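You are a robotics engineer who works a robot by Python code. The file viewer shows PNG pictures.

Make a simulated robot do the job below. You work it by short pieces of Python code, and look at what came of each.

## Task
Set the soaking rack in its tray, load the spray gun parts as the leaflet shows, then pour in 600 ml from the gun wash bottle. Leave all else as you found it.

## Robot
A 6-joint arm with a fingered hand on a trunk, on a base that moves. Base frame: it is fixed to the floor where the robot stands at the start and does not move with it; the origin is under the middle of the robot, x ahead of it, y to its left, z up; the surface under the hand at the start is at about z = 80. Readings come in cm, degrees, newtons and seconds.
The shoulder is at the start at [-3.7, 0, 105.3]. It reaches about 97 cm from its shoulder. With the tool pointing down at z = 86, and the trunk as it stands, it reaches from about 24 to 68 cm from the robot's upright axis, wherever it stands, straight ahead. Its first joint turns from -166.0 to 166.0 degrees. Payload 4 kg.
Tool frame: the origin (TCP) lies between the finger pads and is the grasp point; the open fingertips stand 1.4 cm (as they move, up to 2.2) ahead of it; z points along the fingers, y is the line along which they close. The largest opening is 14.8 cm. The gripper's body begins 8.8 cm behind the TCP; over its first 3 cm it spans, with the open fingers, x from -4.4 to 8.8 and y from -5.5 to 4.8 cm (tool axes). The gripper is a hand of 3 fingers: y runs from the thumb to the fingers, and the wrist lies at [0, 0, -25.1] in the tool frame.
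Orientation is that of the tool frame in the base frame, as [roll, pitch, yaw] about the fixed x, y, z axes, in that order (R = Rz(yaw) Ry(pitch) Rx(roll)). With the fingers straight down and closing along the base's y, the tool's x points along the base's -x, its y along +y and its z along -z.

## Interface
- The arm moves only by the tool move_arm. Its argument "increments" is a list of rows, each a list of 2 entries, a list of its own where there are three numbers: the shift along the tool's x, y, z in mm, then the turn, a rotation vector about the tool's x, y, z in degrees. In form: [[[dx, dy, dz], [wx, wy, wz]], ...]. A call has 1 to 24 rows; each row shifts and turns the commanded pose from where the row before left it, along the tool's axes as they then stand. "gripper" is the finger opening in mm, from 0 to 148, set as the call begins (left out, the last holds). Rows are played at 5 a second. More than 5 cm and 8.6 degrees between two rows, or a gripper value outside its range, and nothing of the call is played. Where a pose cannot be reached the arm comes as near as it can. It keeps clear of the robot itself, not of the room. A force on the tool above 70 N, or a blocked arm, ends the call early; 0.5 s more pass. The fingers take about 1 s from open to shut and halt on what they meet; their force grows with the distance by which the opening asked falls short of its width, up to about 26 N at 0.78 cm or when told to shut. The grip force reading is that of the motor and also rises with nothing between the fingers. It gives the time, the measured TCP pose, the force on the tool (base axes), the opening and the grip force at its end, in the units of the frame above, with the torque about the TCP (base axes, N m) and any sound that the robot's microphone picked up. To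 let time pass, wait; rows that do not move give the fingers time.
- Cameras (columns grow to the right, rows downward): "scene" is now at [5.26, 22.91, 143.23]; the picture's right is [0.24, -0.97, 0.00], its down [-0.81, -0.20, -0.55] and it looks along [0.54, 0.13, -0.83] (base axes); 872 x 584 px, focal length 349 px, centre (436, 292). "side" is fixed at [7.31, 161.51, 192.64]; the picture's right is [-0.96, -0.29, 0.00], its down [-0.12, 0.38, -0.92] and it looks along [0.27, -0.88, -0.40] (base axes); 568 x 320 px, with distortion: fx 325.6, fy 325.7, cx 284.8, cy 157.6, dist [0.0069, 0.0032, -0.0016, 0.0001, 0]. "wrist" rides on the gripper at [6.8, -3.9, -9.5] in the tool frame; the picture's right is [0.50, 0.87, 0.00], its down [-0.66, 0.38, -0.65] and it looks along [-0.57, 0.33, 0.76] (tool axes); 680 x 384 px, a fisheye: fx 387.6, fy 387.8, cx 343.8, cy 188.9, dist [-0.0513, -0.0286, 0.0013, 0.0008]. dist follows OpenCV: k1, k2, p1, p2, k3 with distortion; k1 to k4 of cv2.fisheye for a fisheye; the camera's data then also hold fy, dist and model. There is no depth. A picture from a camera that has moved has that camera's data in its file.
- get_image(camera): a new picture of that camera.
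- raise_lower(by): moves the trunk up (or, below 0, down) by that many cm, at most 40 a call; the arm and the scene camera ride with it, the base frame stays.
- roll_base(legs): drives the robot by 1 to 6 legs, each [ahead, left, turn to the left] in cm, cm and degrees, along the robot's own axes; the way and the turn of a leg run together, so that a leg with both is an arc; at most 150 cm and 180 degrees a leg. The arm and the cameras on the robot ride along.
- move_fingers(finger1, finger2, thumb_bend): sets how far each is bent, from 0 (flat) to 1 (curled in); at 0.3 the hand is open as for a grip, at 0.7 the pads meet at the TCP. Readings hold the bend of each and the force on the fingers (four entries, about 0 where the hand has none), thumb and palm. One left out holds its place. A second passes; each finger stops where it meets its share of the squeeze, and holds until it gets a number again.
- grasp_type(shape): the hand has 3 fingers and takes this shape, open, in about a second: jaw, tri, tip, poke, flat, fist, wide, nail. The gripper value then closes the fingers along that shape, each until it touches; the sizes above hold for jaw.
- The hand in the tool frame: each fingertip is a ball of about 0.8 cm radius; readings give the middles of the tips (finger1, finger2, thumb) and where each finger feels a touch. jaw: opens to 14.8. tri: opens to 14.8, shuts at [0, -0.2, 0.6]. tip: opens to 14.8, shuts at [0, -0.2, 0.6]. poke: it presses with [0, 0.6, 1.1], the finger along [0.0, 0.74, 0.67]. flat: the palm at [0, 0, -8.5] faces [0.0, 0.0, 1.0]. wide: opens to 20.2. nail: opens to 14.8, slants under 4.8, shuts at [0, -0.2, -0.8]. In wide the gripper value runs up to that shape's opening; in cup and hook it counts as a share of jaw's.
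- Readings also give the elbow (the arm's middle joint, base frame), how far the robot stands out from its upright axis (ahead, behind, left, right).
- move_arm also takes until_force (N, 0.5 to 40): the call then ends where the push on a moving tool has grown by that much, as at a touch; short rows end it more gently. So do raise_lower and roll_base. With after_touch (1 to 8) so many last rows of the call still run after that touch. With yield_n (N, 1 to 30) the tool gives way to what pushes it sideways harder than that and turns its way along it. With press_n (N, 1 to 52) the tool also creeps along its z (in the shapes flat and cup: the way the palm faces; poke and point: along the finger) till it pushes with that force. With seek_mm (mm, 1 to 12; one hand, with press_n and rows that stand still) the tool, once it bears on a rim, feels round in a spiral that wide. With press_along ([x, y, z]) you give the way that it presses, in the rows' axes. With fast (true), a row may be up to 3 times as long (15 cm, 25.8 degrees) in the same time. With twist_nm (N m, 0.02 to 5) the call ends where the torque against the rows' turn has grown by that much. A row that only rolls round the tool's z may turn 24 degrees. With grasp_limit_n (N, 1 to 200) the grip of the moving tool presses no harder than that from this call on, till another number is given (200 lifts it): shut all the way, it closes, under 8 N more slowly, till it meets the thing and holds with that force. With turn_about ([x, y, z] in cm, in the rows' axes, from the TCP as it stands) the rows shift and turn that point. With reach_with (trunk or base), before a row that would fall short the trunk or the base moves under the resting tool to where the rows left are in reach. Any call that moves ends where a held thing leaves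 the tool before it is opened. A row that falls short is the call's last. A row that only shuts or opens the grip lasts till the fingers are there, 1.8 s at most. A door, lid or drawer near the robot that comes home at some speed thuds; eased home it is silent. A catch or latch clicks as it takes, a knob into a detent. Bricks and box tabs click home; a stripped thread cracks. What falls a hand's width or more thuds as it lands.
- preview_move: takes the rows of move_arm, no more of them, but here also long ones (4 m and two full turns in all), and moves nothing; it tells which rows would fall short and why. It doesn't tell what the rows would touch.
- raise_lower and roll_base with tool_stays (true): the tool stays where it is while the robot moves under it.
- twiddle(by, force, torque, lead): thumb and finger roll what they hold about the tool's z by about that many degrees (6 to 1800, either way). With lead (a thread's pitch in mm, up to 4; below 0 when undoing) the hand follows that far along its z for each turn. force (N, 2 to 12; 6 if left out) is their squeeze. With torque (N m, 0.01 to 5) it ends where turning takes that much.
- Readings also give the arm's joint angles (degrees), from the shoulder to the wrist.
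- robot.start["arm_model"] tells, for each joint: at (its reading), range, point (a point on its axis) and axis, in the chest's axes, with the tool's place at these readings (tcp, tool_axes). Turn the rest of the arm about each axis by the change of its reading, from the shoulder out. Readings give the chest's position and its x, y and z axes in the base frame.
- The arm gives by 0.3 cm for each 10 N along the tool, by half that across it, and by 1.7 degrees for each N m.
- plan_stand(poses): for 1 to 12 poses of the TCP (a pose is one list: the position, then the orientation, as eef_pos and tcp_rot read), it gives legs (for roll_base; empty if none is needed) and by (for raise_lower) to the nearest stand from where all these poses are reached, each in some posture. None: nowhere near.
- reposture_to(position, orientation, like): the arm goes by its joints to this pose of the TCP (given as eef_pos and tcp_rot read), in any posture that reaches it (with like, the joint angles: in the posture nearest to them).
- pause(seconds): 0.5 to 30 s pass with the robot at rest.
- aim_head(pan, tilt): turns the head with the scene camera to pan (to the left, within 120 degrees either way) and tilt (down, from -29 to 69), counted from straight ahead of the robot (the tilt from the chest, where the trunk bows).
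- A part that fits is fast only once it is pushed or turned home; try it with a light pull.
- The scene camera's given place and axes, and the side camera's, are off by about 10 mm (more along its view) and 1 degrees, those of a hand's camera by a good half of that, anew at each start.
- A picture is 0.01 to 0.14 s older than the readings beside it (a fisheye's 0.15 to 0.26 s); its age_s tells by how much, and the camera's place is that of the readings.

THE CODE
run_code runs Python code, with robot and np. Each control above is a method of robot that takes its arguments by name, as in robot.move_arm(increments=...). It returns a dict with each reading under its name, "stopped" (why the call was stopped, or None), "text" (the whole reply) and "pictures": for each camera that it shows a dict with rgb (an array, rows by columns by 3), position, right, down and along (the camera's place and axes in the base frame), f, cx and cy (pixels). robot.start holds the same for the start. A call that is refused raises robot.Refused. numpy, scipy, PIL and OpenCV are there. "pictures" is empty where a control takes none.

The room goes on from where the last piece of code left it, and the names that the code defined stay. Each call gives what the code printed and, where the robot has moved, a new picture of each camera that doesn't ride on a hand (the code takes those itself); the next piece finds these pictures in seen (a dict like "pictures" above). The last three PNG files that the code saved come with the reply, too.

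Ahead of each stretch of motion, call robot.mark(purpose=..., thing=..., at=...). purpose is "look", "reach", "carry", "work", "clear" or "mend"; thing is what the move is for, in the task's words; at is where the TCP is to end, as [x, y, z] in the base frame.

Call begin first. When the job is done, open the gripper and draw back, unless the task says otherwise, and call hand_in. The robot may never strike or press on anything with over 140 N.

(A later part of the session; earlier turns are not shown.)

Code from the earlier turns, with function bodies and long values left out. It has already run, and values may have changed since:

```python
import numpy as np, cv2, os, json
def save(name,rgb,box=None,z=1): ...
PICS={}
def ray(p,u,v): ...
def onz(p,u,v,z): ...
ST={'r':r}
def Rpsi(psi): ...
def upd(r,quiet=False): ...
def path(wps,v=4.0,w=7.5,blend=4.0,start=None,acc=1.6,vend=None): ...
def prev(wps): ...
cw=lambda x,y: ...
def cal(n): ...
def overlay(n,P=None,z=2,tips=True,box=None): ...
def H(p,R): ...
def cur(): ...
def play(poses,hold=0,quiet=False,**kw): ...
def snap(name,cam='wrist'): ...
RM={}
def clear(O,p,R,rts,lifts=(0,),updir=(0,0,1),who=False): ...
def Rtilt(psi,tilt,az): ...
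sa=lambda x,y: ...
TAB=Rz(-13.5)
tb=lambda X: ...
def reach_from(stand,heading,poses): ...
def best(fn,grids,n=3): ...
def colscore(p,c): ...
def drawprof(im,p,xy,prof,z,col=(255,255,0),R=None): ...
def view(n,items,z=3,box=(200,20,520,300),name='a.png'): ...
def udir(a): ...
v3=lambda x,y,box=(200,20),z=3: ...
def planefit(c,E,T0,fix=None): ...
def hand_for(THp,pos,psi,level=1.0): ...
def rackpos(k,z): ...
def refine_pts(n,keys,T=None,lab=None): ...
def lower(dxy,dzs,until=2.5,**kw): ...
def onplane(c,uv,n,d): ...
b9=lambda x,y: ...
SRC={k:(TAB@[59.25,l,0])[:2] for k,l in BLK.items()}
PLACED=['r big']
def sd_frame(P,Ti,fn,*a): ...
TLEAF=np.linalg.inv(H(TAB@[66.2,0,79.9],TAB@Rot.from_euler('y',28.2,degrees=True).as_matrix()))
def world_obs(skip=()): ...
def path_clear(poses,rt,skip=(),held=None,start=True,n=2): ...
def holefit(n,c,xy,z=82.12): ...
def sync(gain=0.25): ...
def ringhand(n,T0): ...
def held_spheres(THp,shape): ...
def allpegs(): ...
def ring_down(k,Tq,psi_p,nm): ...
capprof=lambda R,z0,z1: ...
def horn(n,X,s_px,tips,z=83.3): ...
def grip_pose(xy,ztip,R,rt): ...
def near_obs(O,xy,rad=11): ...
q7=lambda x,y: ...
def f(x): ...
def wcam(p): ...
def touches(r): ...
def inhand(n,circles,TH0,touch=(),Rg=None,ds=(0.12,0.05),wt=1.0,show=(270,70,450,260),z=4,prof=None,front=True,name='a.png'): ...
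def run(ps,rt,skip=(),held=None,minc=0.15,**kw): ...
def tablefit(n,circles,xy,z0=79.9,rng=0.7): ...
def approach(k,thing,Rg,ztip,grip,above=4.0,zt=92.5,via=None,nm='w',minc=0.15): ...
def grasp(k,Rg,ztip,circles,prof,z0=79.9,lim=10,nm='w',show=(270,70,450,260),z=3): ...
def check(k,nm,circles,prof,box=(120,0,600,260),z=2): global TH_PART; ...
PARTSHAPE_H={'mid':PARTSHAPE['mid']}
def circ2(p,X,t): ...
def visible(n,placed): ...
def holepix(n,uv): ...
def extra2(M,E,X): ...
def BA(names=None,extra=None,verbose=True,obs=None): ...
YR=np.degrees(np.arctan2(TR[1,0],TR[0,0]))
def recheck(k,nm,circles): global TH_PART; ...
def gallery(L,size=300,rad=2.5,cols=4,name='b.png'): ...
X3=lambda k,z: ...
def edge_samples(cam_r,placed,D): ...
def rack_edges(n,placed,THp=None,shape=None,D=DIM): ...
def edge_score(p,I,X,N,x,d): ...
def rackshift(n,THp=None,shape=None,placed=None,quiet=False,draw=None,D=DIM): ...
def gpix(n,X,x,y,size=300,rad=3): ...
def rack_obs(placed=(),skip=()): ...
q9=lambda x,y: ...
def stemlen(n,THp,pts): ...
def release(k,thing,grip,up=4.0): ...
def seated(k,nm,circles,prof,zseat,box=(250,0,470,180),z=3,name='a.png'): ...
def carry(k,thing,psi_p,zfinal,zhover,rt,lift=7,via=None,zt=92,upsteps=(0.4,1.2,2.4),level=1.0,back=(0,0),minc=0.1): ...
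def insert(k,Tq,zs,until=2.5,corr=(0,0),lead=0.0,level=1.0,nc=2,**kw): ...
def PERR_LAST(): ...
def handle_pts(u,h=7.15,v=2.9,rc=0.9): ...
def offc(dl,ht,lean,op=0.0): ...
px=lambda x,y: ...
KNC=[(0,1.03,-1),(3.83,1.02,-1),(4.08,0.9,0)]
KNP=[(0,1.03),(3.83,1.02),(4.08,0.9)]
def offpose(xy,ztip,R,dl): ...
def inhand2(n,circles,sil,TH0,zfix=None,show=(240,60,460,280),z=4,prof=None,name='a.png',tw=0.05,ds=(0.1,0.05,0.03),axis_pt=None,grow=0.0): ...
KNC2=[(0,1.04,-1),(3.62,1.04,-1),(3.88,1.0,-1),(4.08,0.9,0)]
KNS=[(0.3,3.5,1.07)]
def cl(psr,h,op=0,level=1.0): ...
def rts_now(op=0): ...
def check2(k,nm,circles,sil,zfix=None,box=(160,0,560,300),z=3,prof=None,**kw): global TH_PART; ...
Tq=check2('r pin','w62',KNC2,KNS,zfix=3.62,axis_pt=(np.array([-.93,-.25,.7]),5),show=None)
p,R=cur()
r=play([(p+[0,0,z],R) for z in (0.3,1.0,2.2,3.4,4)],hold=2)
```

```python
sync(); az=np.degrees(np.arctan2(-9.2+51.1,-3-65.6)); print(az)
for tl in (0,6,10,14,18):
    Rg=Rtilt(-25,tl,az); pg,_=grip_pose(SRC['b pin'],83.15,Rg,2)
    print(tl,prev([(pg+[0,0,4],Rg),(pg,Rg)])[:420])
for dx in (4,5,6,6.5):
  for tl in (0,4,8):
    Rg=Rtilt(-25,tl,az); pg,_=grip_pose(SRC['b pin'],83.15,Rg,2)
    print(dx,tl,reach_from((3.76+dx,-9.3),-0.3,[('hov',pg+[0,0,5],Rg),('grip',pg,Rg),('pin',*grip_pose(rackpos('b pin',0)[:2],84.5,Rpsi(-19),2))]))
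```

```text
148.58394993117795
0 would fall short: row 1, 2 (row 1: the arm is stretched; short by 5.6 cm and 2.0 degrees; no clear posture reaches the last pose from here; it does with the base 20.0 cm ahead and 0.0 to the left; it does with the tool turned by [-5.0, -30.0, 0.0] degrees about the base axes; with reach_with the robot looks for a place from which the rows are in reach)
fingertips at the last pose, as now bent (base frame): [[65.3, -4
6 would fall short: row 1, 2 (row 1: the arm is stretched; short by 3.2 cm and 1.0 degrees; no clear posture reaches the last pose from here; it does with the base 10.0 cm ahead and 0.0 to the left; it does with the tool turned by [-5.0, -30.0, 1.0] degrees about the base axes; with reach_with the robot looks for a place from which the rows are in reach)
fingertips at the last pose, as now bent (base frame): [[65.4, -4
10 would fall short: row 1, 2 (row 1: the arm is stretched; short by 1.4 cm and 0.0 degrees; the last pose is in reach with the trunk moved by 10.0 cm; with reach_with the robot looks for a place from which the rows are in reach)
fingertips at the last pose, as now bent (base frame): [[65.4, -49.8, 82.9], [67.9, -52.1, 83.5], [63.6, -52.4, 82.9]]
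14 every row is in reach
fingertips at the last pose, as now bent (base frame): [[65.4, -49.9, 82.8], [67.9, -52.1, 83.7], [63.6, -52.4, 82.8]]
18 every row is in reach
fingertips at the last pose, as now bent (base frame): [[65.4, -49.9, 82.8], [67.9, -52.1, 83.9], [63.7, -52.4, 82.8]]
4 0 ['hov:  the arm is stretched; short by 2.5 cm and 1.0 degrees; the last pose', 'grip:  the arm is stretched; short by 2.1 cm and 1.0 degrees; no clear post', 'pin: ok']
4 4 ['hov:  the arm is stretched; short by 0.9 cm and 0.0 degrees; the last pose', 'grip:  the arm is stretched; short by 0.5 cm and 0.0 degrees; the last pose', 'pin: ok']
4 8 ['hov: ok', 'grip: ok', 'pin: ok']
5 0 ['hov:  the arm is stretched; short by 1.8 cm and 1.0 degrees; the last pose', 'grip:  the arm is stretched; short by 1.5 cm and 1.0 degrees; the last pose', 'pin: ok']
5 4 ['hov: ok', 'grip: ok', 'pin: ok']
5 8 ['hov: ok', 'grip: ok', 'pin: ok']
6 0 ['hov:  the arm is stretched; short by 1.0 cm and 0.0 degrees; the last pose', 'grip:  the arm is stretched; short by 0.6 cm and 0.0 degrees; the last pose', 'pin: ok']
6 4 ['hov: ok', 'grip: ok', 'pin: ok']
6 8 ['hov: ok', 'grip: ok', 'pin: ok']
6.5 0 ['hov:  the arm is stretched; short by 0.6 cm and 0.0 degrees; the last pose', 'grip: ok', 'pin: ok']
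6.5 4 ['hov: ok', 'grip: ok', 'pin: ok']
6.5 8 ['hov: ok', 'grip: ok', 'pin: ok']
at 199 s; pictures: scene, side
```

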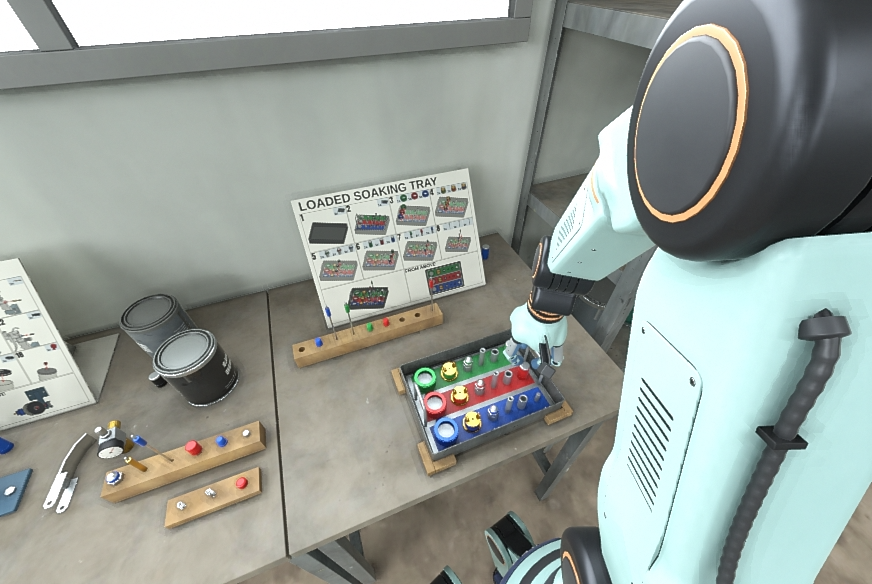

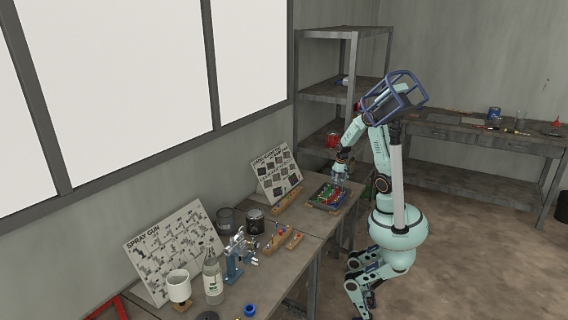

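```python
snap('s64','scene')
LP={str(i):(TLEAF@[0,l,h,1])[:3] for i,(l,h) in enumerate([(-29.7,0),(-29.7,15),(-29.7,30.4),(13.2,0),(13.2,30.4)])}
LP['k0']=[*SRC['b pin'],79.9]; LP['k1']=[*SRC['b pin'],84]
overlay('s64',LP,z=5,tips=False,box=(400,140,600,330)).save('a.png')
O=world_obs(skip=['b pin']); O={k:O[k] for k in ('leaflet','table','wall')}
for tl,azs in ((0,[0]),(4,range(150,280,30)),(8,range(150,280,30)),(14,range(150,240,15)),(17,range(150,240,15))):
    for a in azs:
        b=best(lambda psi:clear(O,*grip_pose(SRC['b pin'],83.15,Rtilt(psi,tl,a),2.8),2.8,(0,1.5,3,4.5),updir=-Rtilt(0,tl,a)[:,2],who=True),[range(-130,60,10)],1)[0]
        Rg=Rtilt(b[1][0],tl,a); pg,_=grip_pose(SRC['b pin'],83.15,Rg,2)
        print(tl,a,b,[reach_from((3.76+dx,-9.3),-0.3,[('',pg-Rg[:,2]*4,Rg)])[0][2:40] for dx in (0,4.5,6.5)])
```

```text
0 0 ((-0.04, 'leaflet', 'palm'), (-60,)) [' the arm is stretched; short by 5.6 cm', ' the arm is stretched; short by 2.0 cm', ' the arm is stretched; short by 0.5 cm']
4 150 ((-0.3, 'leaflet', 'palm'), (40,)) [' the arm is stretched; short by 3.8 cm', 'ok', 'ok']
4 180 ((0.14, 'leaflet', 'palm'), (20,)) [' the arm is stretched; short by 4.0 cm', ' the arm is stretched; short by 0.4 cm', 'ok']
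4 210 ((0.52, 'leaflet', 'palm'), (20,)) [' the arm is stretched; short by 4.9 cm', ' the arm is stretched; short by 1.2 cm', 'ok']
4 240 ((0.77, 'leaflet', 'palm'), (50,)) [' the arm is stretched; short by 5.7 cm', ' the arm is stretched; short by 2.2 cm', ' the arm is stretched; short by 0.7 cm']
4 270 ((0.83, 'leaflet', 'palm'), (50,)) [' the arm is stretched; short by 6.6 cm', ' the arm is stretched; short by 3.1 cm', ' the arm is stretched; short by 1.6 cm']
8 150 ((-0.52, 'leaflet', 'palm'), (40,)) [' the arm is stretched; short by 1.8 cm', 'ok', 'ok']
8 180 ((0.3, 'leaflet', 'palm'), (20,)) [' the arm is stretched; short by 2.4 cm', 'ok', 'ok']
8 210 ((1.01, 'leaflet', 'palm'), (20,)) [' the arm is stretched; short by 3.8 cm', ' the arm is stretched; short by 0.5 cm', 'ok']
8 240 ((1.49, 'leaflet', 'palm'), (50,)) [' the arm is stretched; short by 5.6 cm', ' the arm is stretched; short by 2.3 cm', ' the arm is stretched; short by 0.9 cm']
8 270 ((1.63, 'leaflet', 'palm'), (30,)) [' the arm is stretched; short by 7.3 cm', ' the arm is stretched; short by 3.9 cm', ' the arm is stretched; short by 2.5 cm']
14 150 ((-0.78, 'leaflet', 'palm'), (10,)) ['ok', 'ok', 'ok']
14 165 ((-0.06, 'leaflet', 'palm'), (40,)) ['ok', 'ok', 'ok']
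14 180 ((0.57, 'leaflet', 'palm'), (40,)) ['ok', 'ok', 'ok']
14 195 ((1.15, 'leaflet', 'palm'), (40,)) [' the arm is stretched; short by 1.1 cm', 'ok', 'ok']
14 210 ((1.68, 'leaflet', 'palm'), (20,)) [' the arm is stretched; short by 2.6 cm', 'ok', 'ok']
14 225 ((1.87, 'table', 'th'), (40,)) [' the arm is stretched; short by 4.1 cm', ' the arm is stretched; short by 1.0 cm', 'ok']
17 150 ((-0.82, 'leaflet', 'f2'), (40,)) ['ok', 'ok', 'ok']
17 165 ((-0.04, 'leaflet', 'palm'), (10,)) ['ok', 'ok', 'ok']
17 180 ((0.71, 'leaflet', 'palm'), (40,)) ['ok', 'ok', 'ok']
17 195 ((1.47, 'leaflet', 'palm'), (40,)) ['ok', 'ok', 'ok']
17 210 ((1.85, 'table', 'th'), (30,)) [' the arm is stretched; short by 2.0 cm', 'ok', 'ok']
17 225 ((1.78, 'table', 'th'), (40,)) [' the arm is stretched; short by 3.9 cm', ' the arm is stretched; short by 0.8 cm', 'ok']
at 199 s; pictures: scene, side, a.png
```

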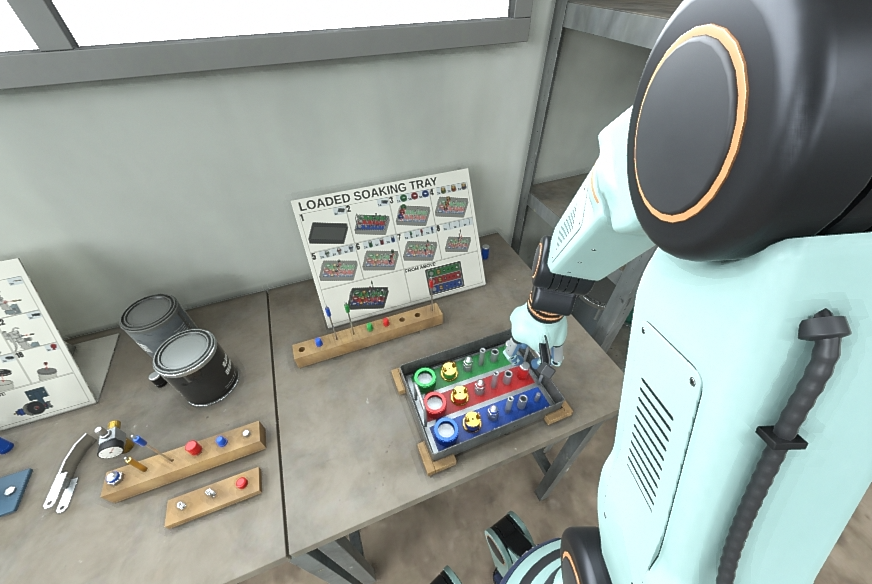

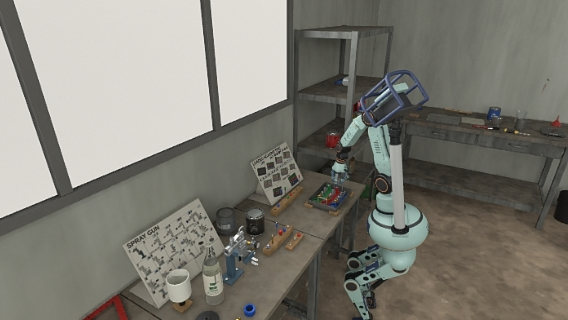

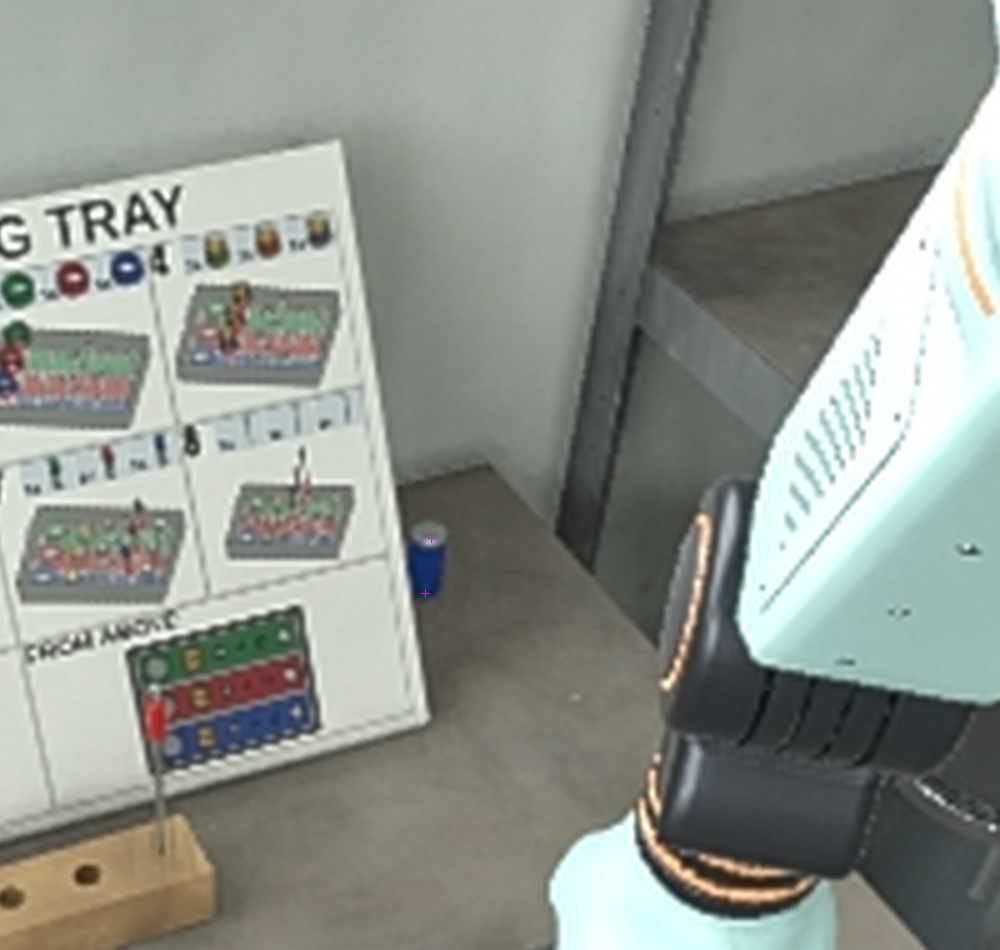

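```python
for dx in (0,3,4.5,5.5,6.5):
    print(dx,reach_from((3.76+dx,-9.3),-0.3,[('pin',rackpos('b pin',4.0),Rpsi(-19)),('pinH',rackpos('b pin',12.0),Rpsi(-19)),('s2',rackpos('b sock2',5.0),Rpsi(-19)),('s2H',rackpos('b sock2',12.0),Rpsi(-19)),('tb',rackpos('b tube',11.5),Rpsi(-19)),('tbH',rackpos('b tube',19),Rpsi(-19))]))
print(robot.start['arm_model'])
```

```text
0 ['pin: ok', 'pinH: ok', 's2: ok', 's2H: ok', 'tb: ok', 'tbH: ok']
3 ['pin: ok', 'pinH: ok', 's2: ok', 's2H: ok', 'tb: ok', "tbH:  the arm would meet the robot's body; short by 2.4 cm and 4.0 degrees"]
4.5 ['pin: ok', 'pinH: ok', 's2: ok', 's2H: ok', 'tb: ok', "tbH:  the arm would meet the robot's body; short by 3.2 cm and 5.0 degrees"]
5.5 ['pin: ok', 'pinH: ok', 's2:  joint 3 at its end (1 is at the shoulder); short by 1.1 cm and 2.0 d', 's2H: ok', 'tb: ok', "tbH:  the arm would meet the robot's body; short by 3.8 cm and 5.0 degrees"]
6.5 ['pin: ok', 'pinH: ok', 's2:  joint 3 at its end (1 is at the shoulder); short by 2.2 cm and 4.0 d', 's2H: ok', 'tb:  joint 3 at its end (1 is at the shoulder); short by 0.9 cm and 1.0 d', "tbH:  the arm would meet the robot's body; short by 4.4 cm and 6.0 degrees"]
{'at': [11.66, -1.48, 0.0, 101.33, 2.18, 70.14, -102.22], 'range': [[-164.0, 164.0], [-84.0, 118.0], [0.0, 0.0], [2.0, 147.0], [-164.0, 164.0], [-115.0, 115.0], [-172.0, 172.0]], 'point': [[3.0, 0.0, -16.75], [3.0, 0.0, 0.0], [2.72, 0.06, 11.23], [5.78, -0.57, 37.53], [17.08, -2.91, 39.38], [39.76, -7.59, 35.36], [41.0, -7.59, 28.47]], 'axis': [[0.0, 0.0, -1.0], [0.2021, 0.9794, 0.0], [0.0, 0.0, 0.0], [0.2021, 0.9794, 0.0], [0.9649, -0.1992, -0.1711], [0.2084, 0.9773, 0.0375], [0.1775, -0.0001, -0.9841]], 'slides': [False, False, False, False, False, False, False], 'tcp': [44.21, -7.59, 10.69], 'tool_axes':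 [[-0.9841, 0.0, -0.1775], [0.0, 1.0, -0.0001], [0.1775, -0.0001, -0.9841]]}
at 199 s; pictures: scene, side
```

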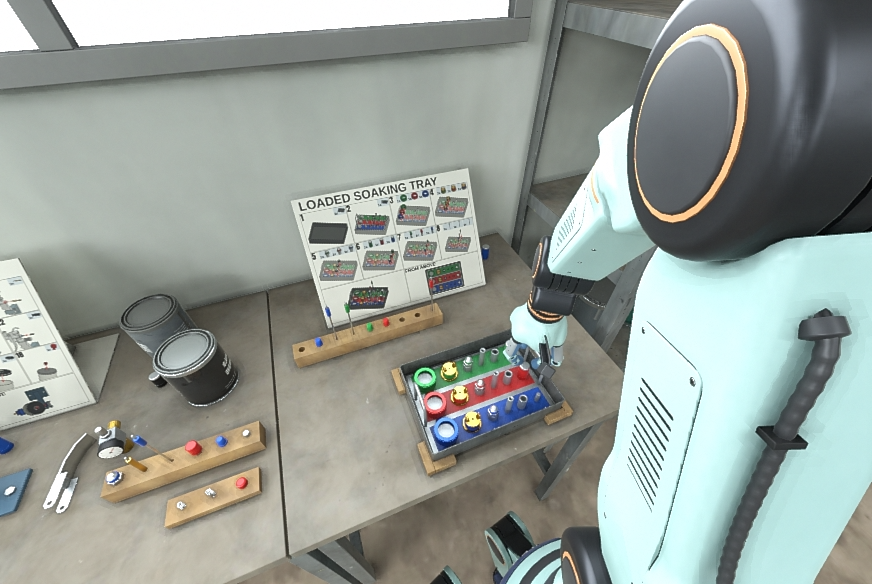

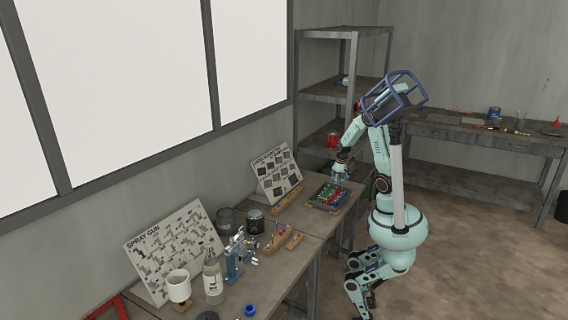

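```python
OL=world_obs(skip=['b pin']); OL={k:OL[k] for k in ('leaflet','table','wall')}
OR=near_obs(rack_obs(PLACED,skip=['b pin']),RM['b pin'][:2])
res=[]
for tl,a in ((18,192),(20,198)):
  for psi in range(-130,70,10):
    c0=clear(OL,*grip_pose(SRC['b pin'],83.05,Rtilt(psi,tl,a),2.8),2.8,(0,1.5,3,4.5),updir=-Rtilt(0,tl,a)[:,2],who=True)
    if c0[0]<0.9: continue
    rel=a-psi
    b=best(lambda ps:(min(clear(OR,*grip_pose(RM['b pin'][:2],3.9,Rtilt(ps,t_,ps+rel),2.1),2.1,(0,1,2,3,4),who=True) for t_ in (tl*.3,tl*.9))),[list(range(65,110,10))+list(range(185,230,10))+list(range(305,350,10))],3)
    print(tl,a,psi,c0,[(x[0][0],x[0][1],round(x[1][0]+YR)) for x in b])
```

```text
18 192 10 (1.15, 'leaflet', 'f1') [(0.24, 'wall+u', 231), (0.22, 'b sock2', 221), (0.19, 'b sock2', -19)]
18 192 20 (1.31, 'leaflet', 'palm') [(0.24, 'wall+u', 231), (0.14, 'b sock2', -19), (0.14, 'part r pin 0', 221)]
18 192 30 (1.28, 'leaflet', 'palm') [(0.15, 'wall+u', -9), (0.13, 'part r pin 0', 231), (0.12, 'wall+u', 241)]
18 192 40 (1.37, 'leaflet', 'f2') [(0.2, 'wall+u', -9), (0.1, 'wall+u', 241), (0.08, 'b sock2', -19)]
20 198 -80 (0.99, 'leaflet', 'cam') [(0.33, 'b sock2', 101), (0.24, 'wall+u', 111), (0.14, 'b sock2', 91)]
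20 198 -70 (0.98, 'leaflet', 'f1') [(0.39, 'b sock2', 101), (0.23, 'wall+u', 111), (0.11, 'wall+u', 121)]
20 198 10 (1.37, 'leaflet', 'f1') [(0.26, 'wall+u', 231), (0.19, 'wall+u', -19), (0.19, 'b sock2', 221)]
20 198 20 (1.64, 'table', 'f1') [(0.26, 'wall+u', 231), (0.16, 'part r pin 0', 221), (0.14, 'b sock2', -19)]
20 198 30 (1.51, 'table', 'f1') [(0.14, 'part r pin 0', 231), (0.14, 'wall+u', 241), (0.11, 'wall+u', -9)]
20 198 40 (1.39, 'table', 'f1') [(0.17, 'wall+u', -9), (0.13, 'wall+u', 241), (0.1, 'part r pin 0', 211)]
20 198 50 (0.98, 'leaflet', 'f2') [(0.21, 'wall+u', -9), (0.11, 'wall+u', 241), (0.06, 'h+12_2', 211)]
at 199 s; pictures: none, as the robot has not moved
```

```python
p=cal('s64')
for uv in [(530,190),(513,250),(540,0)]:
    d=ray(p,*uv)
    print(uv,[tb(p['position']+d*((dd-tb(p['position'])[0])/(TAB.T@d)[0])).round(1).tolist() for dd in (80,83,86)])
Rg=Rtilt(15,20,196); pg,_=grip_pose(SRC['b pin'],83.0,Rg,2)
print(prev([(pg-Rg[:,2]*4.5,Rg),(pg,Rg),(pg+[0.6,-.5,0.8],Rg)])[:200])
for t_ in (0,10,20):
    Rp=Rtilt(-129,t_,-129+181); pp,_=grip_pose(rackpos('b pin',0)[:2],80.81+3.9,Rp,2)
    print(t_,prev([(pg,Rg),([45,-40,94],Rtilt(-57,t_,124)),(pp+[0,0,8],Rp),(pp,Rp)])[:100])
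```

```text
(530, 190) [[80.0, -49.1, 96.7], [83.0, -51.4, 94.7], [86.0, -53.8, 92.7]]
(513, 250) [[80.0, -47.2, 76.1], [83.0, -49.5, 73.3], [86.0, -51.7, 70.5]]
(540, 0) [[80.0, -42.5, 137.9], [83.0, -44.5, 137.6], [86.0, -46.6, 137.2]]
would fall short: row 3 (row 3: the arm is stretched; short by 1.1 cm and 0.0 degrees; the last pose is in reach with the trunk moved by 10.0 cm; with reach_with the robot looks for a place from which
0 every row is in reach
fingertips at the last pose, as now bent (base frame): [[26.2, -29.6, 84.7], [
10 every row is in reach
fingertips at the last pose, as now bent (base frame): [[26.2, -29.6, 84.6], [
20 every row is in reach
fingertips at the last pose, as now bent (base frame): [[26.1, -29.7, 84.5], [
at 199 s; pictures: scene, side
```

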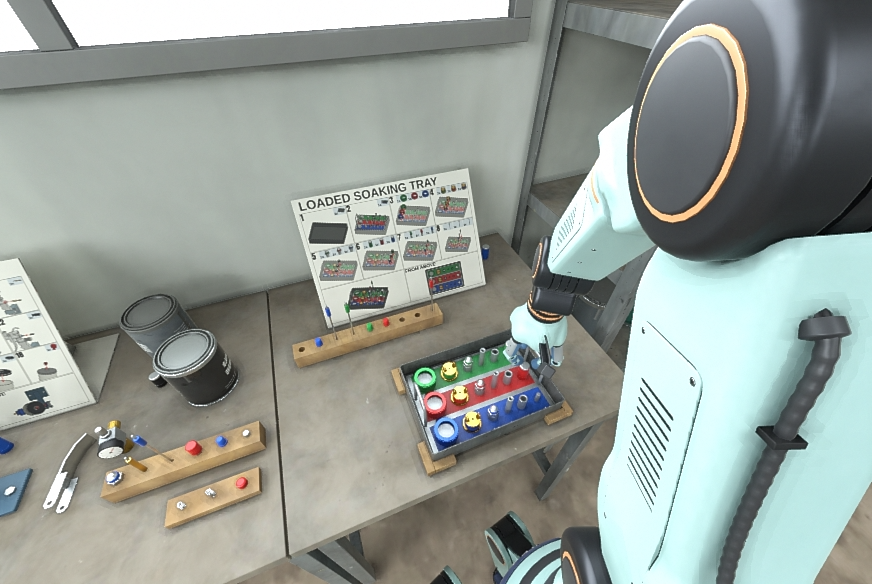

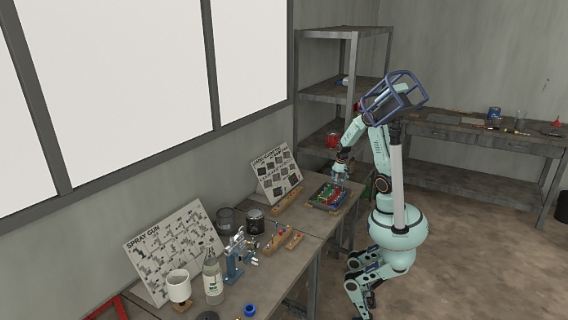

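```python
Rg=Rtilt(15,10,212); pg,_=grip_pose(SRC['b pin'],83.1,Rg,2)
print(clear(OL,pg,Rg,2.8,(0,1.5,3,4.5),updir=-Rg[:,2],who=True),reach_from((10.26,-9.3),-0.3,[('h',pg-Rg[:,2]*4.5,Rg),('g',pg+[.5,-.4,0],Rg)]))
sync(); p,R=cur(); robot.mark(purpose='reach',thing='blue knob',at=pg.tolist())
r=play([(p+[0,0,1.2],R)]+path([(p+[0,0,4.5],R),([49,-47.5,92.5],Rg)],start=(p+[0,0,1.2],R),blend=3,acc=2),gripper=40) if path_clear([(p+[0,0,1.2],R)]+path([(p+[0,0,4.5],R),([49,-47.5,92.5],Rg)],start=(p+[0,0,1.2],R),blend=3,acc=2),2.8)[0][0]>0.3 else print('tight')
r=upd(robot.roll_base(legs=[[6.5,0,0]])); sync(1); print(r['robot x, y, heading'])
W=snap('w65'); save('a.png',overlay('w65',{'a':[*SRC['b pin'],84],'b':[*SRC['b pin'],79.9],**{str(i):(np.linalg.inv(TLEAF)@[0,-29.7,h,1])[:3] for i,h in enumerate((0,5,10,15,20,25,30.4))}},tips=False))
```

```text
(1.22, 'leaflet', 'palm') ['h: ok', 'g: ok']
t 201.7 p [48.74, -47.61, 92.28] psi 15.0 zax [0.141, 0.092, -0.986] F [0.5, -0.8, 0.3] T [-0.01, -0.03, 0.0] w 3.78 g 0.1 ff [0.0, 0.0, 0.0]   ["joints allow a turn about the tool's z of: [300.0, -40.0]"]
t 202.9 p [55.23, -47.52, 92.19] psi 15.0 zax [0.143, 0.091, -0.986] F [-0.3, 0.5, 0.0] T [-0.06, 0.02, 0.03] w 3.78 g 0.1 ff [0.0, 0.0, 0.0]   
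[10.23, -8.98, -0.3]
at 203 s; pictures: scene, side, a.png
```

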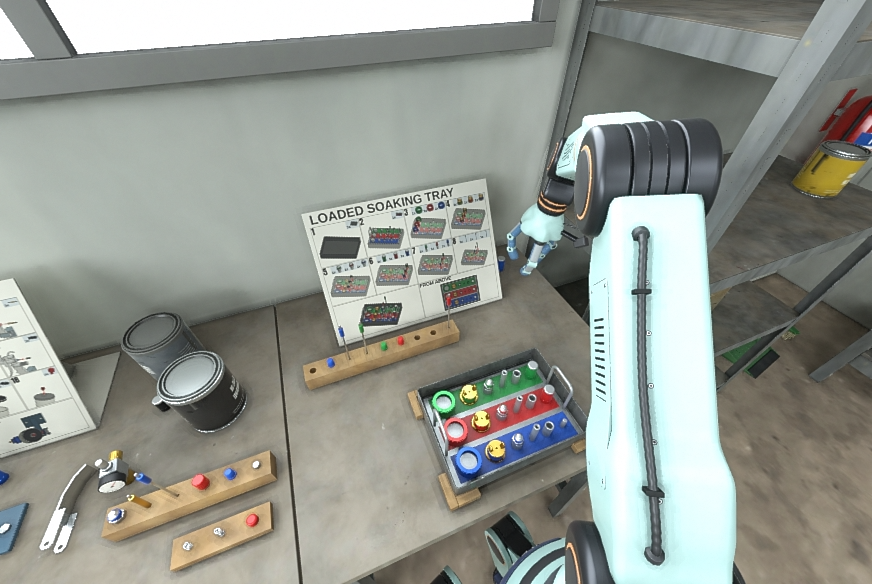

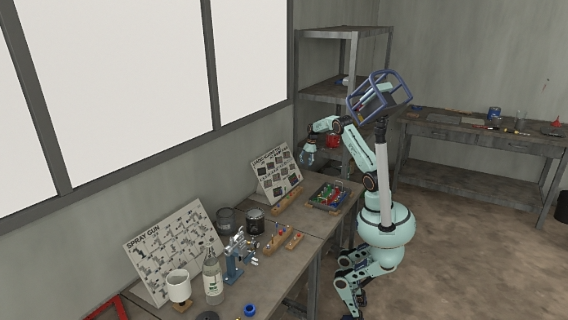

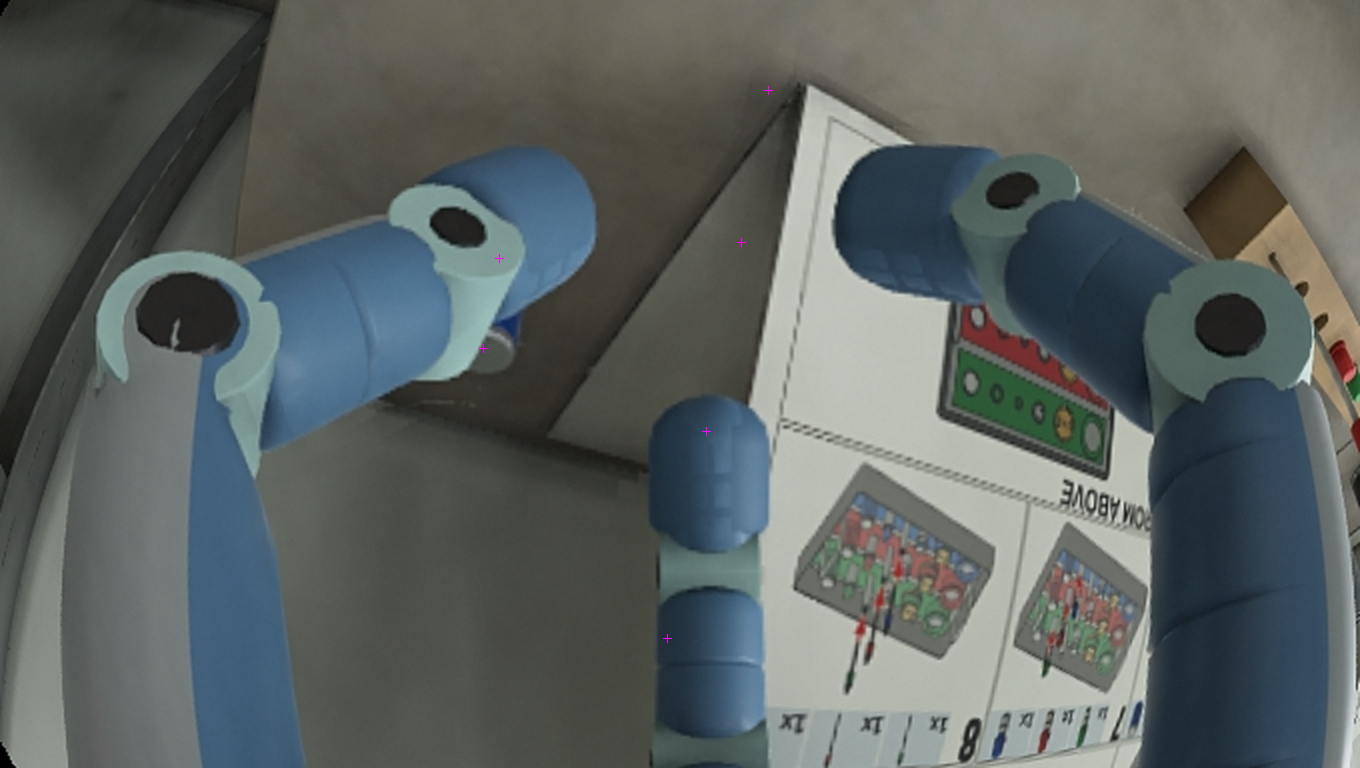

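```python
SRC['b pin']=onz(cal('w65'),*cw(490,351),83.98)[:2]; print(SRC['b pin'])
Rg=Rtilt(15,8,210); pg,_=grip_pose(SRC['b pin'],83.1,Rg,2); ph=pg-Rg[:,2]*4.0
ps=path([(ph-Rg[:,2]*2.5+[-1.5,0,0],Rg),(ph,Rg)],vend=0.9,blend=3)
r=run(ps,2.8,hold=2); W=snap('w66'); print(W['raw'][0]-cur()[0],r['joint angles'])
xy=tablefit('w66',KNC2,SRC['b pin'],rng=0.7)
view('w66',[(np.array([*xy,79.9]),KNP,(255,0,255),np.eye(3))],box=(240,20,460,220),z=4)
```

```text
[ 65.7  -50.88]
rows 7 clear [(1.14, 'leaflet', 'palm'), (2.49, 'src b pin 0', 'th')]
t 204.8 p [65.18, -51.05, 87.67] psi 14.6 zax [0.123, 0.073, -0.99] F [0.9, 0.5, 0.0] T [-0.03, -0.01, 0.01] w 3.78 g 0.0 ff [0.0, 0.0, 0.2]   ['mean force: [-0.07, 0.06, 0.26]', "joints allow a turn about the tool's z of: [290.0, -50.0]"]
[ 0.06  0.04 -0.02] [39.3, 60.4, 0.0, 33.0, 14.5, 76.2, -116.7]
found at [ 65.93 -51.2 ] moved [ 0.23 -0.32] score 5.8
at 205 s; pictures: scene, side, a.png
```

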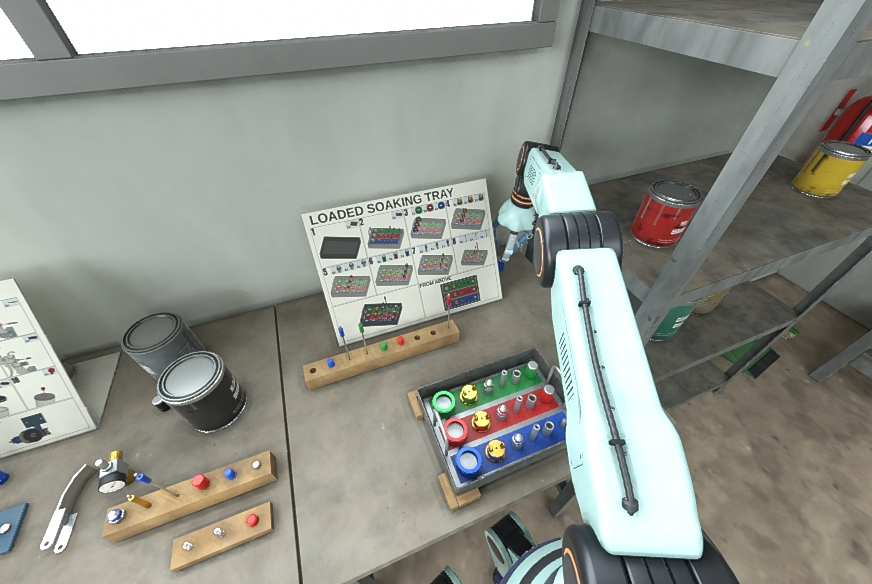

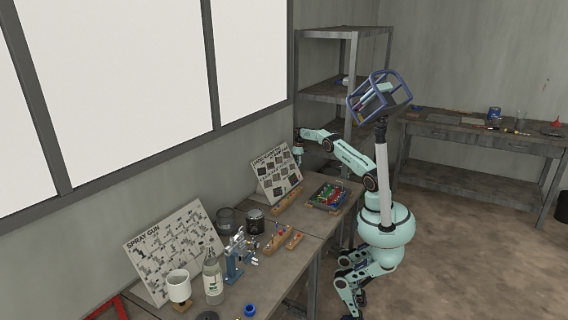

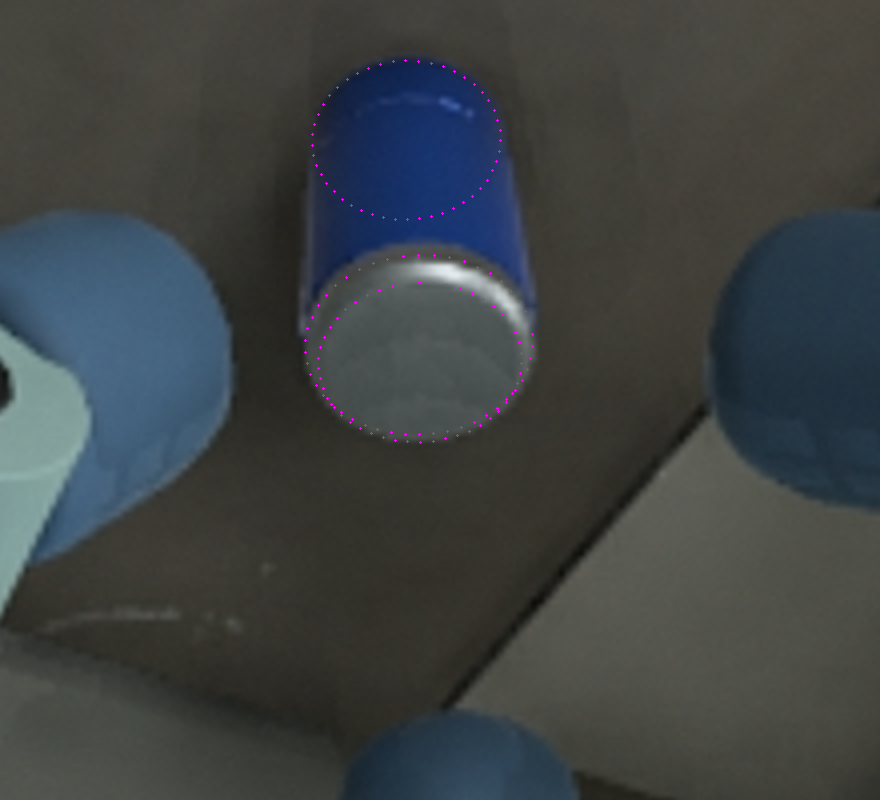

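```python
SRC['b pin']=xy; pg,_=grip_pose(xy,83.1,Rg,2); print(prev([(pg,Rg),(pg+[0,0,1.5],Rg)])[:60])
TH_PART=grasp('b pin',Rg,83.1,KNC,KNP,lim=8,nm='w67',show=None)
TH0=np.linalg.inv(H(*PICS['w67']['raw']))@H([*xy,79.9],np.eye(3)); print(TH0[:3,3],TH0[:3,2],ST['r']['fingertips'])
TH_PART=inhand2('w67',KNC2,KNS,TH0,zfix=TH0[2,3],axis_pt=(np.array([0,0,.5]),3))
```

```text
every row is in reach
fingertips at the last pose, as now be
t 206.3 p [65.9, -51.39, 83.5] psi 15.1 zax [0.12, 0.067, -0.99] F [0.2, -0.4, -0.5] T [0.01, 0.02, -0.01] w 3.78 g 0.1 ff [0.0, 0.1, 0.1]   ["joints allow a turn about the tool's z of: [280.0, -50.0]"]
t 207.8 p [65.88, -51.42, 83.51] psi 15.0 zax [0.121, 0.068, -0.99] F [-0.1, -0.5, -0.7] T [-0.01, 0.02, 0.03] w 1.58 g 8.1 ff [8.2, 6.7, 0.1]   ['mean force: [0.25, 0.12, 0.02]', 'touch: [[1.07, 0.52, 0.63], [-0.82, 0.62, 0.5], [0.14, -0.88, 0.65]]', "joints allow a turn about the tool's z of: [280.0, -50.0]"]
expected [ 0.31 -0.31  3.67]
in hand: origin [ 0.32 -0.09  3.58] axis [-0.06, 0.089, -0.994] changed 2.3 deg score 6.06 touch r [1.0, 1.04, 1.05]
[ 0.32 -0.13  3.67] [-0.1   0.1  -0.99] [[1.51, 0.94, 0.61], [-1.37, 0.69, 0.57], [-0.01, -1.49, 0.48]]
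w67 origin [ 0.27 -0.07  3.64] axis [-0.05, 0.084, -0.995] at fingers [0.12 0.19] scores [np.float64(4.96), np.float64(4.96), np.float64(4.96), np.float64(4.96)]
at 208 s; pictures: scene, side, a.png
```

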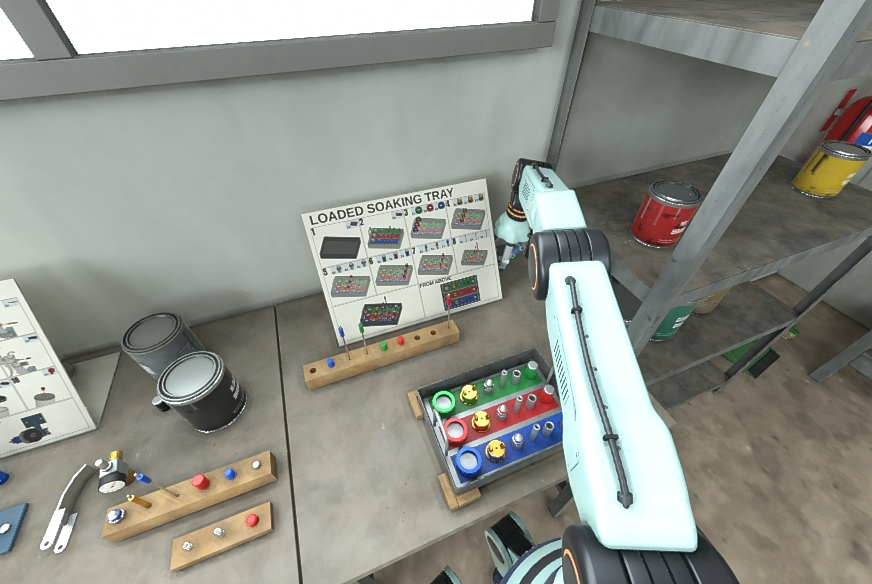

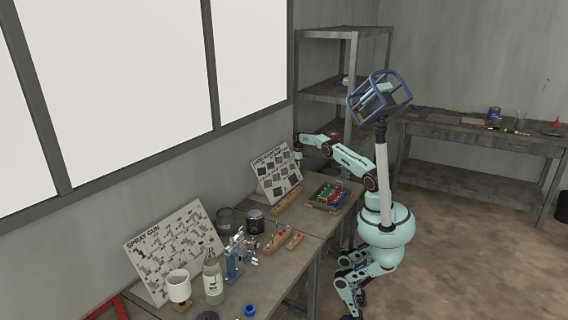

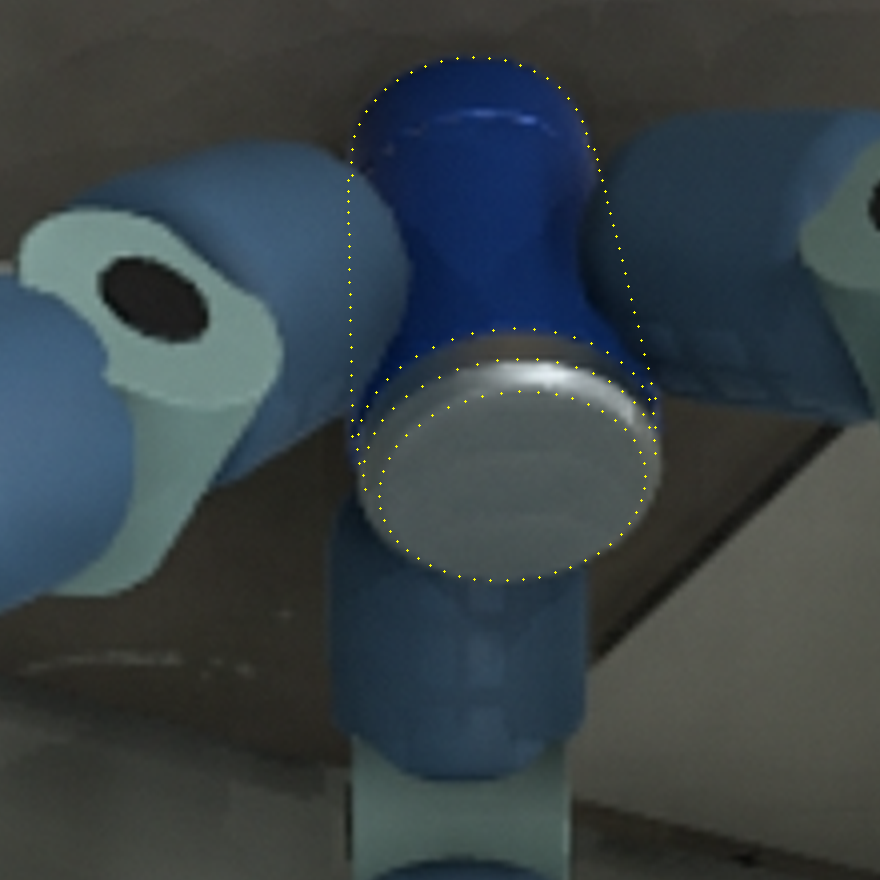

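```python
sync(); p,R=cur(); pf,Rf=hand_for(TH_PART,rackpos('b pin',0.5),85+YR)
robot.mark(purpose='carry',thing='blue knob',at=pf.tolist())
up=[(p+[0,0,.4],R),(p+[-.15,-.1,1.2],R),(p+[-.6,-.3,2.4],R)]
ps=up+path([(p+[-4,-.8,6.5],R),([46,-41,93.5],Rtilt(-5,6,190))],start=up[-1],acc=2.2,blend=4)
r=run(ps,1.65,skip=['b pin'],minc=0.5)
r=upd(robot.roll_base(legs=[[-6.5,0,0]])); sync(1); print(r['robot x, y, heading'])
W=snap('w68'); TH_PART=inhand2('w68',KNC2,KNS,TH_PART,zfix=TH_PART[2,3],axis_pt=(np.array([0,0,.5]),3))
O=world_obs(skip=['b pin']); O={k:v for k,v in O.items() if not k.startswith('src')}
for psr in range(70,105,5): print(psr,[clear(O,*hand_for(TH_PART,rackpos('b pin',h),psr+YR),rt,(0,.5,1,1.5,2,3,4),who=True) for h,rt in ((.5,1.65),(.5,2.1),(.8,2.1))])
```

```text
rows 11 clear [(1.13, 'leaflet', 'palm'), (2.43, 'table', 'th')]
t 210.5 p [46.17, -40.82, 93.48] psi -5.2 zax [0.105, 0.016, -0.994] F [0.2, -0.7, -0.6] T [0.02, 0.0, 0.03] w 1.57 g 7.8 ff [8.2, 6.9, 0.1]   ['touch: [[1.11, 0.55, 0.63], [-0.83, 0.68, 0.55], [0.06, -0.84, 0.52]]', "joints allow a turn about the tool's z of: [280.0, -60.0]"]
t 211.8 p [39.55, -40.9, 93.46] psi -5.3 zax [0.102, 0.015, -0.995] F [0.3, 0.3, -0.8] T [0.03, -0.02, 0.0] w 1.54 g 7.9 ff [9.0, 6.9, 0.1]   ['touch: [[1.12, 0.63, 0.58], [-0.75, 0.74, 0.47], [0.05, -0.82, 0.61]]']
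[3.42, -9.18, 0.0]
w68 origin [ 0.24 -0.09  3.63] axis [-0.04, 0.098, -0.994] at fingers [0.12 0.21] scores [np.float64(6.5), np.float64(6.5), np.float64(6.5), np.float64(6.5)]
70 [(-0.54, 'h+12_3', 'f2'), (-0.68, 'h+12_2', 'f2'), (-0.63, 'h+12_2', 'f2')]
75 [(-0.26, 'h+12_3', 'f2'), (-0.36, 'h+12_2', 'f2'), (-0.31, 'h+12_2', 'f2')]
80 [(0.04, 'h+12_3', 'f2'), (-0.02, 'h+12_2', 'f2'), (0.02, 'h+12_2', 'f2')]
85 [(0.3, 'wall+u', 'th'), (-0.05, 'wall+u', 'th'), (0.07, 'wall+u', 'th')]
90 [(0.2, 'wall+u', 'th'), (-0.16, 'wall+u', 'th'), (-0.03, 'wall+u', 'th')]
95 [(0.12, 'wall+u', 'th'), (-0.26, 'wall+u', 'th'), (-0.12, 'wall+u', 'th')]
100 [(0.06, 'wall+u', 'th'), (-0.33, 'wall+u', 'th'), (-0.19, 'wall+u', 'th')]
at 212 s; pictures: scene, side, a.png
```

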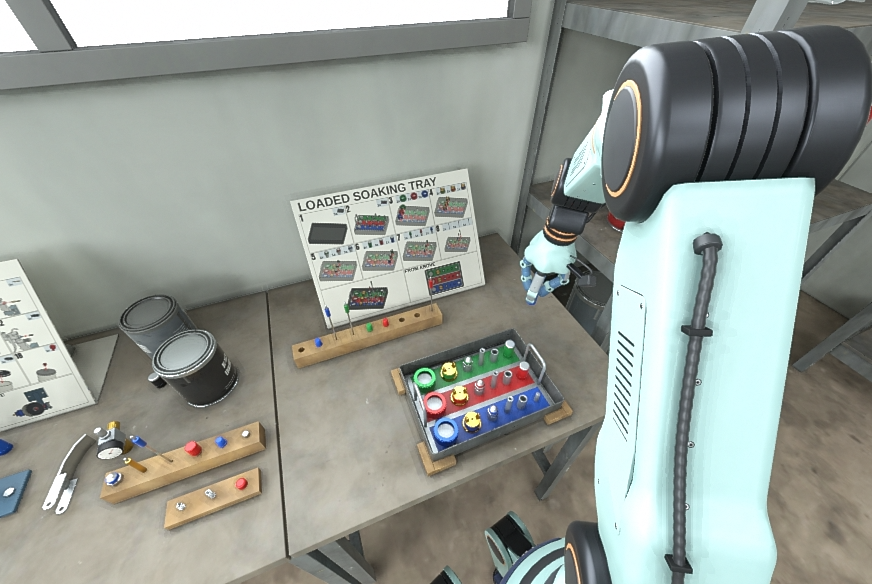

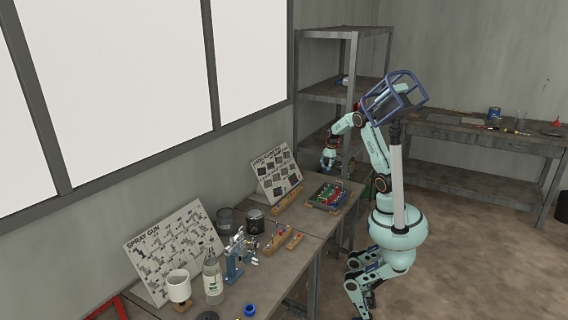

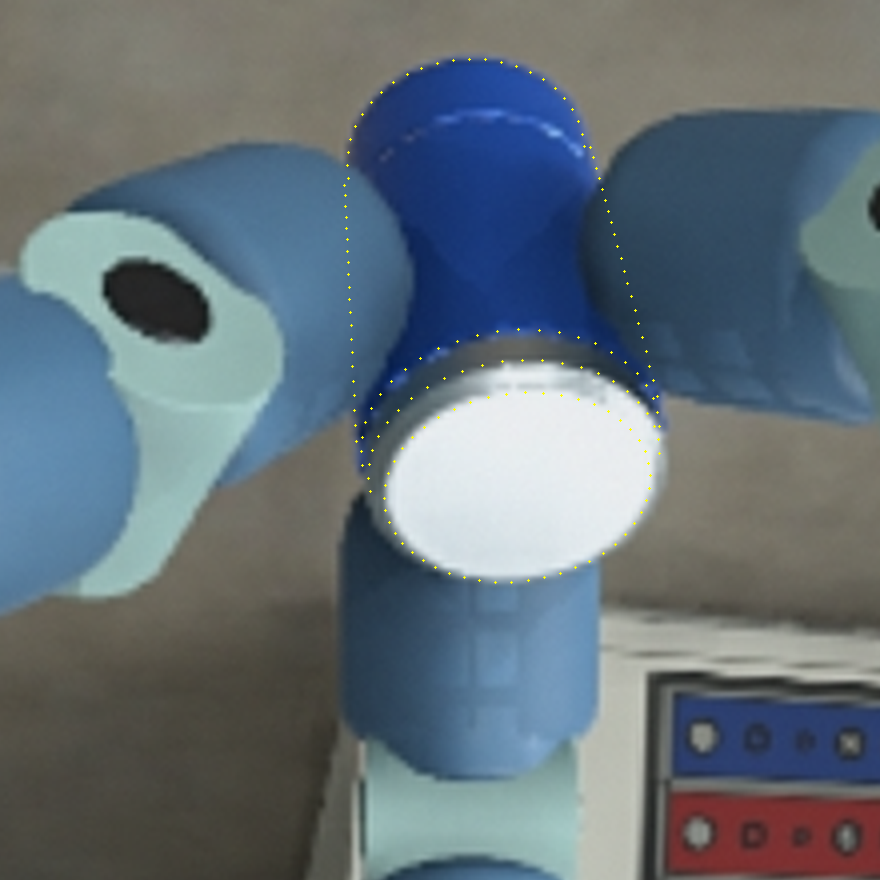

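```python
HS=held_spheres(TH_PART,PARTSHAPE_H['pin']); pa,Ra=hand_for(TH_PART,rackpos('b pin',3.0),83.5+YR)
ps=path([([pa[0]+.2,pa[1]-.2,94.5],Ra),(pa,Ra)],vend=0.7,blend=3)
r=run(ps,1.65,skip=['b pin'],held=HS,hold=2,minc=0.2); print(r['joint angles'])
Tq=check2('b pin','w69',KNC2,KNS,zfix=TH_PART[2,3],axis_pt=(np.array([0,0,.5]),3),show=None)
```

```text
rows 10 clear [(0.73, 'h+12_2', 'f2'), (0.73, 'h+12_3', 'f2')]
t 214.3 p [24.97, -29.77, 87.45] psi -21.1 zax [0.101, 0.03, -0.994] F [0.2, 0.0, -0.2] T [-0.02, -0.05, 0.0] w 1.64 g 8.0 ff [9.4, 6.9, 0.0]   ['mean force: [-0.21, -0.14, -0.5]', 'touch: [[1.03, 0.58, 0.54], [-0.78, 0.55, 0.53], [0.17, -0.85, 0.61]]', "joints allow a turn about the tool's z of: [280.0, -60.0]"]
[45.5, 4.6, 0.0, 140.0, 27.6, 28.1, -108.4]
w69 origin [ 0.28 -0.06  3.62] axis [-0.062, 0.079, -0.995] at fingers [0.09 0.18] scores [np.float64(6.47), np.float64(6.47), np.float64(6.47), np.float64(6.46)]
w69 rack shift [ 0.   -0.09  0.03 -0.09] mean score 5.7 n 336
part at [ 9.97 -5.69  3.04] target [ 9.87 -5.81  2.18] axis [0.0, -0.029, 1.0]
at 214 s; pictures: scene, side, a.png
```

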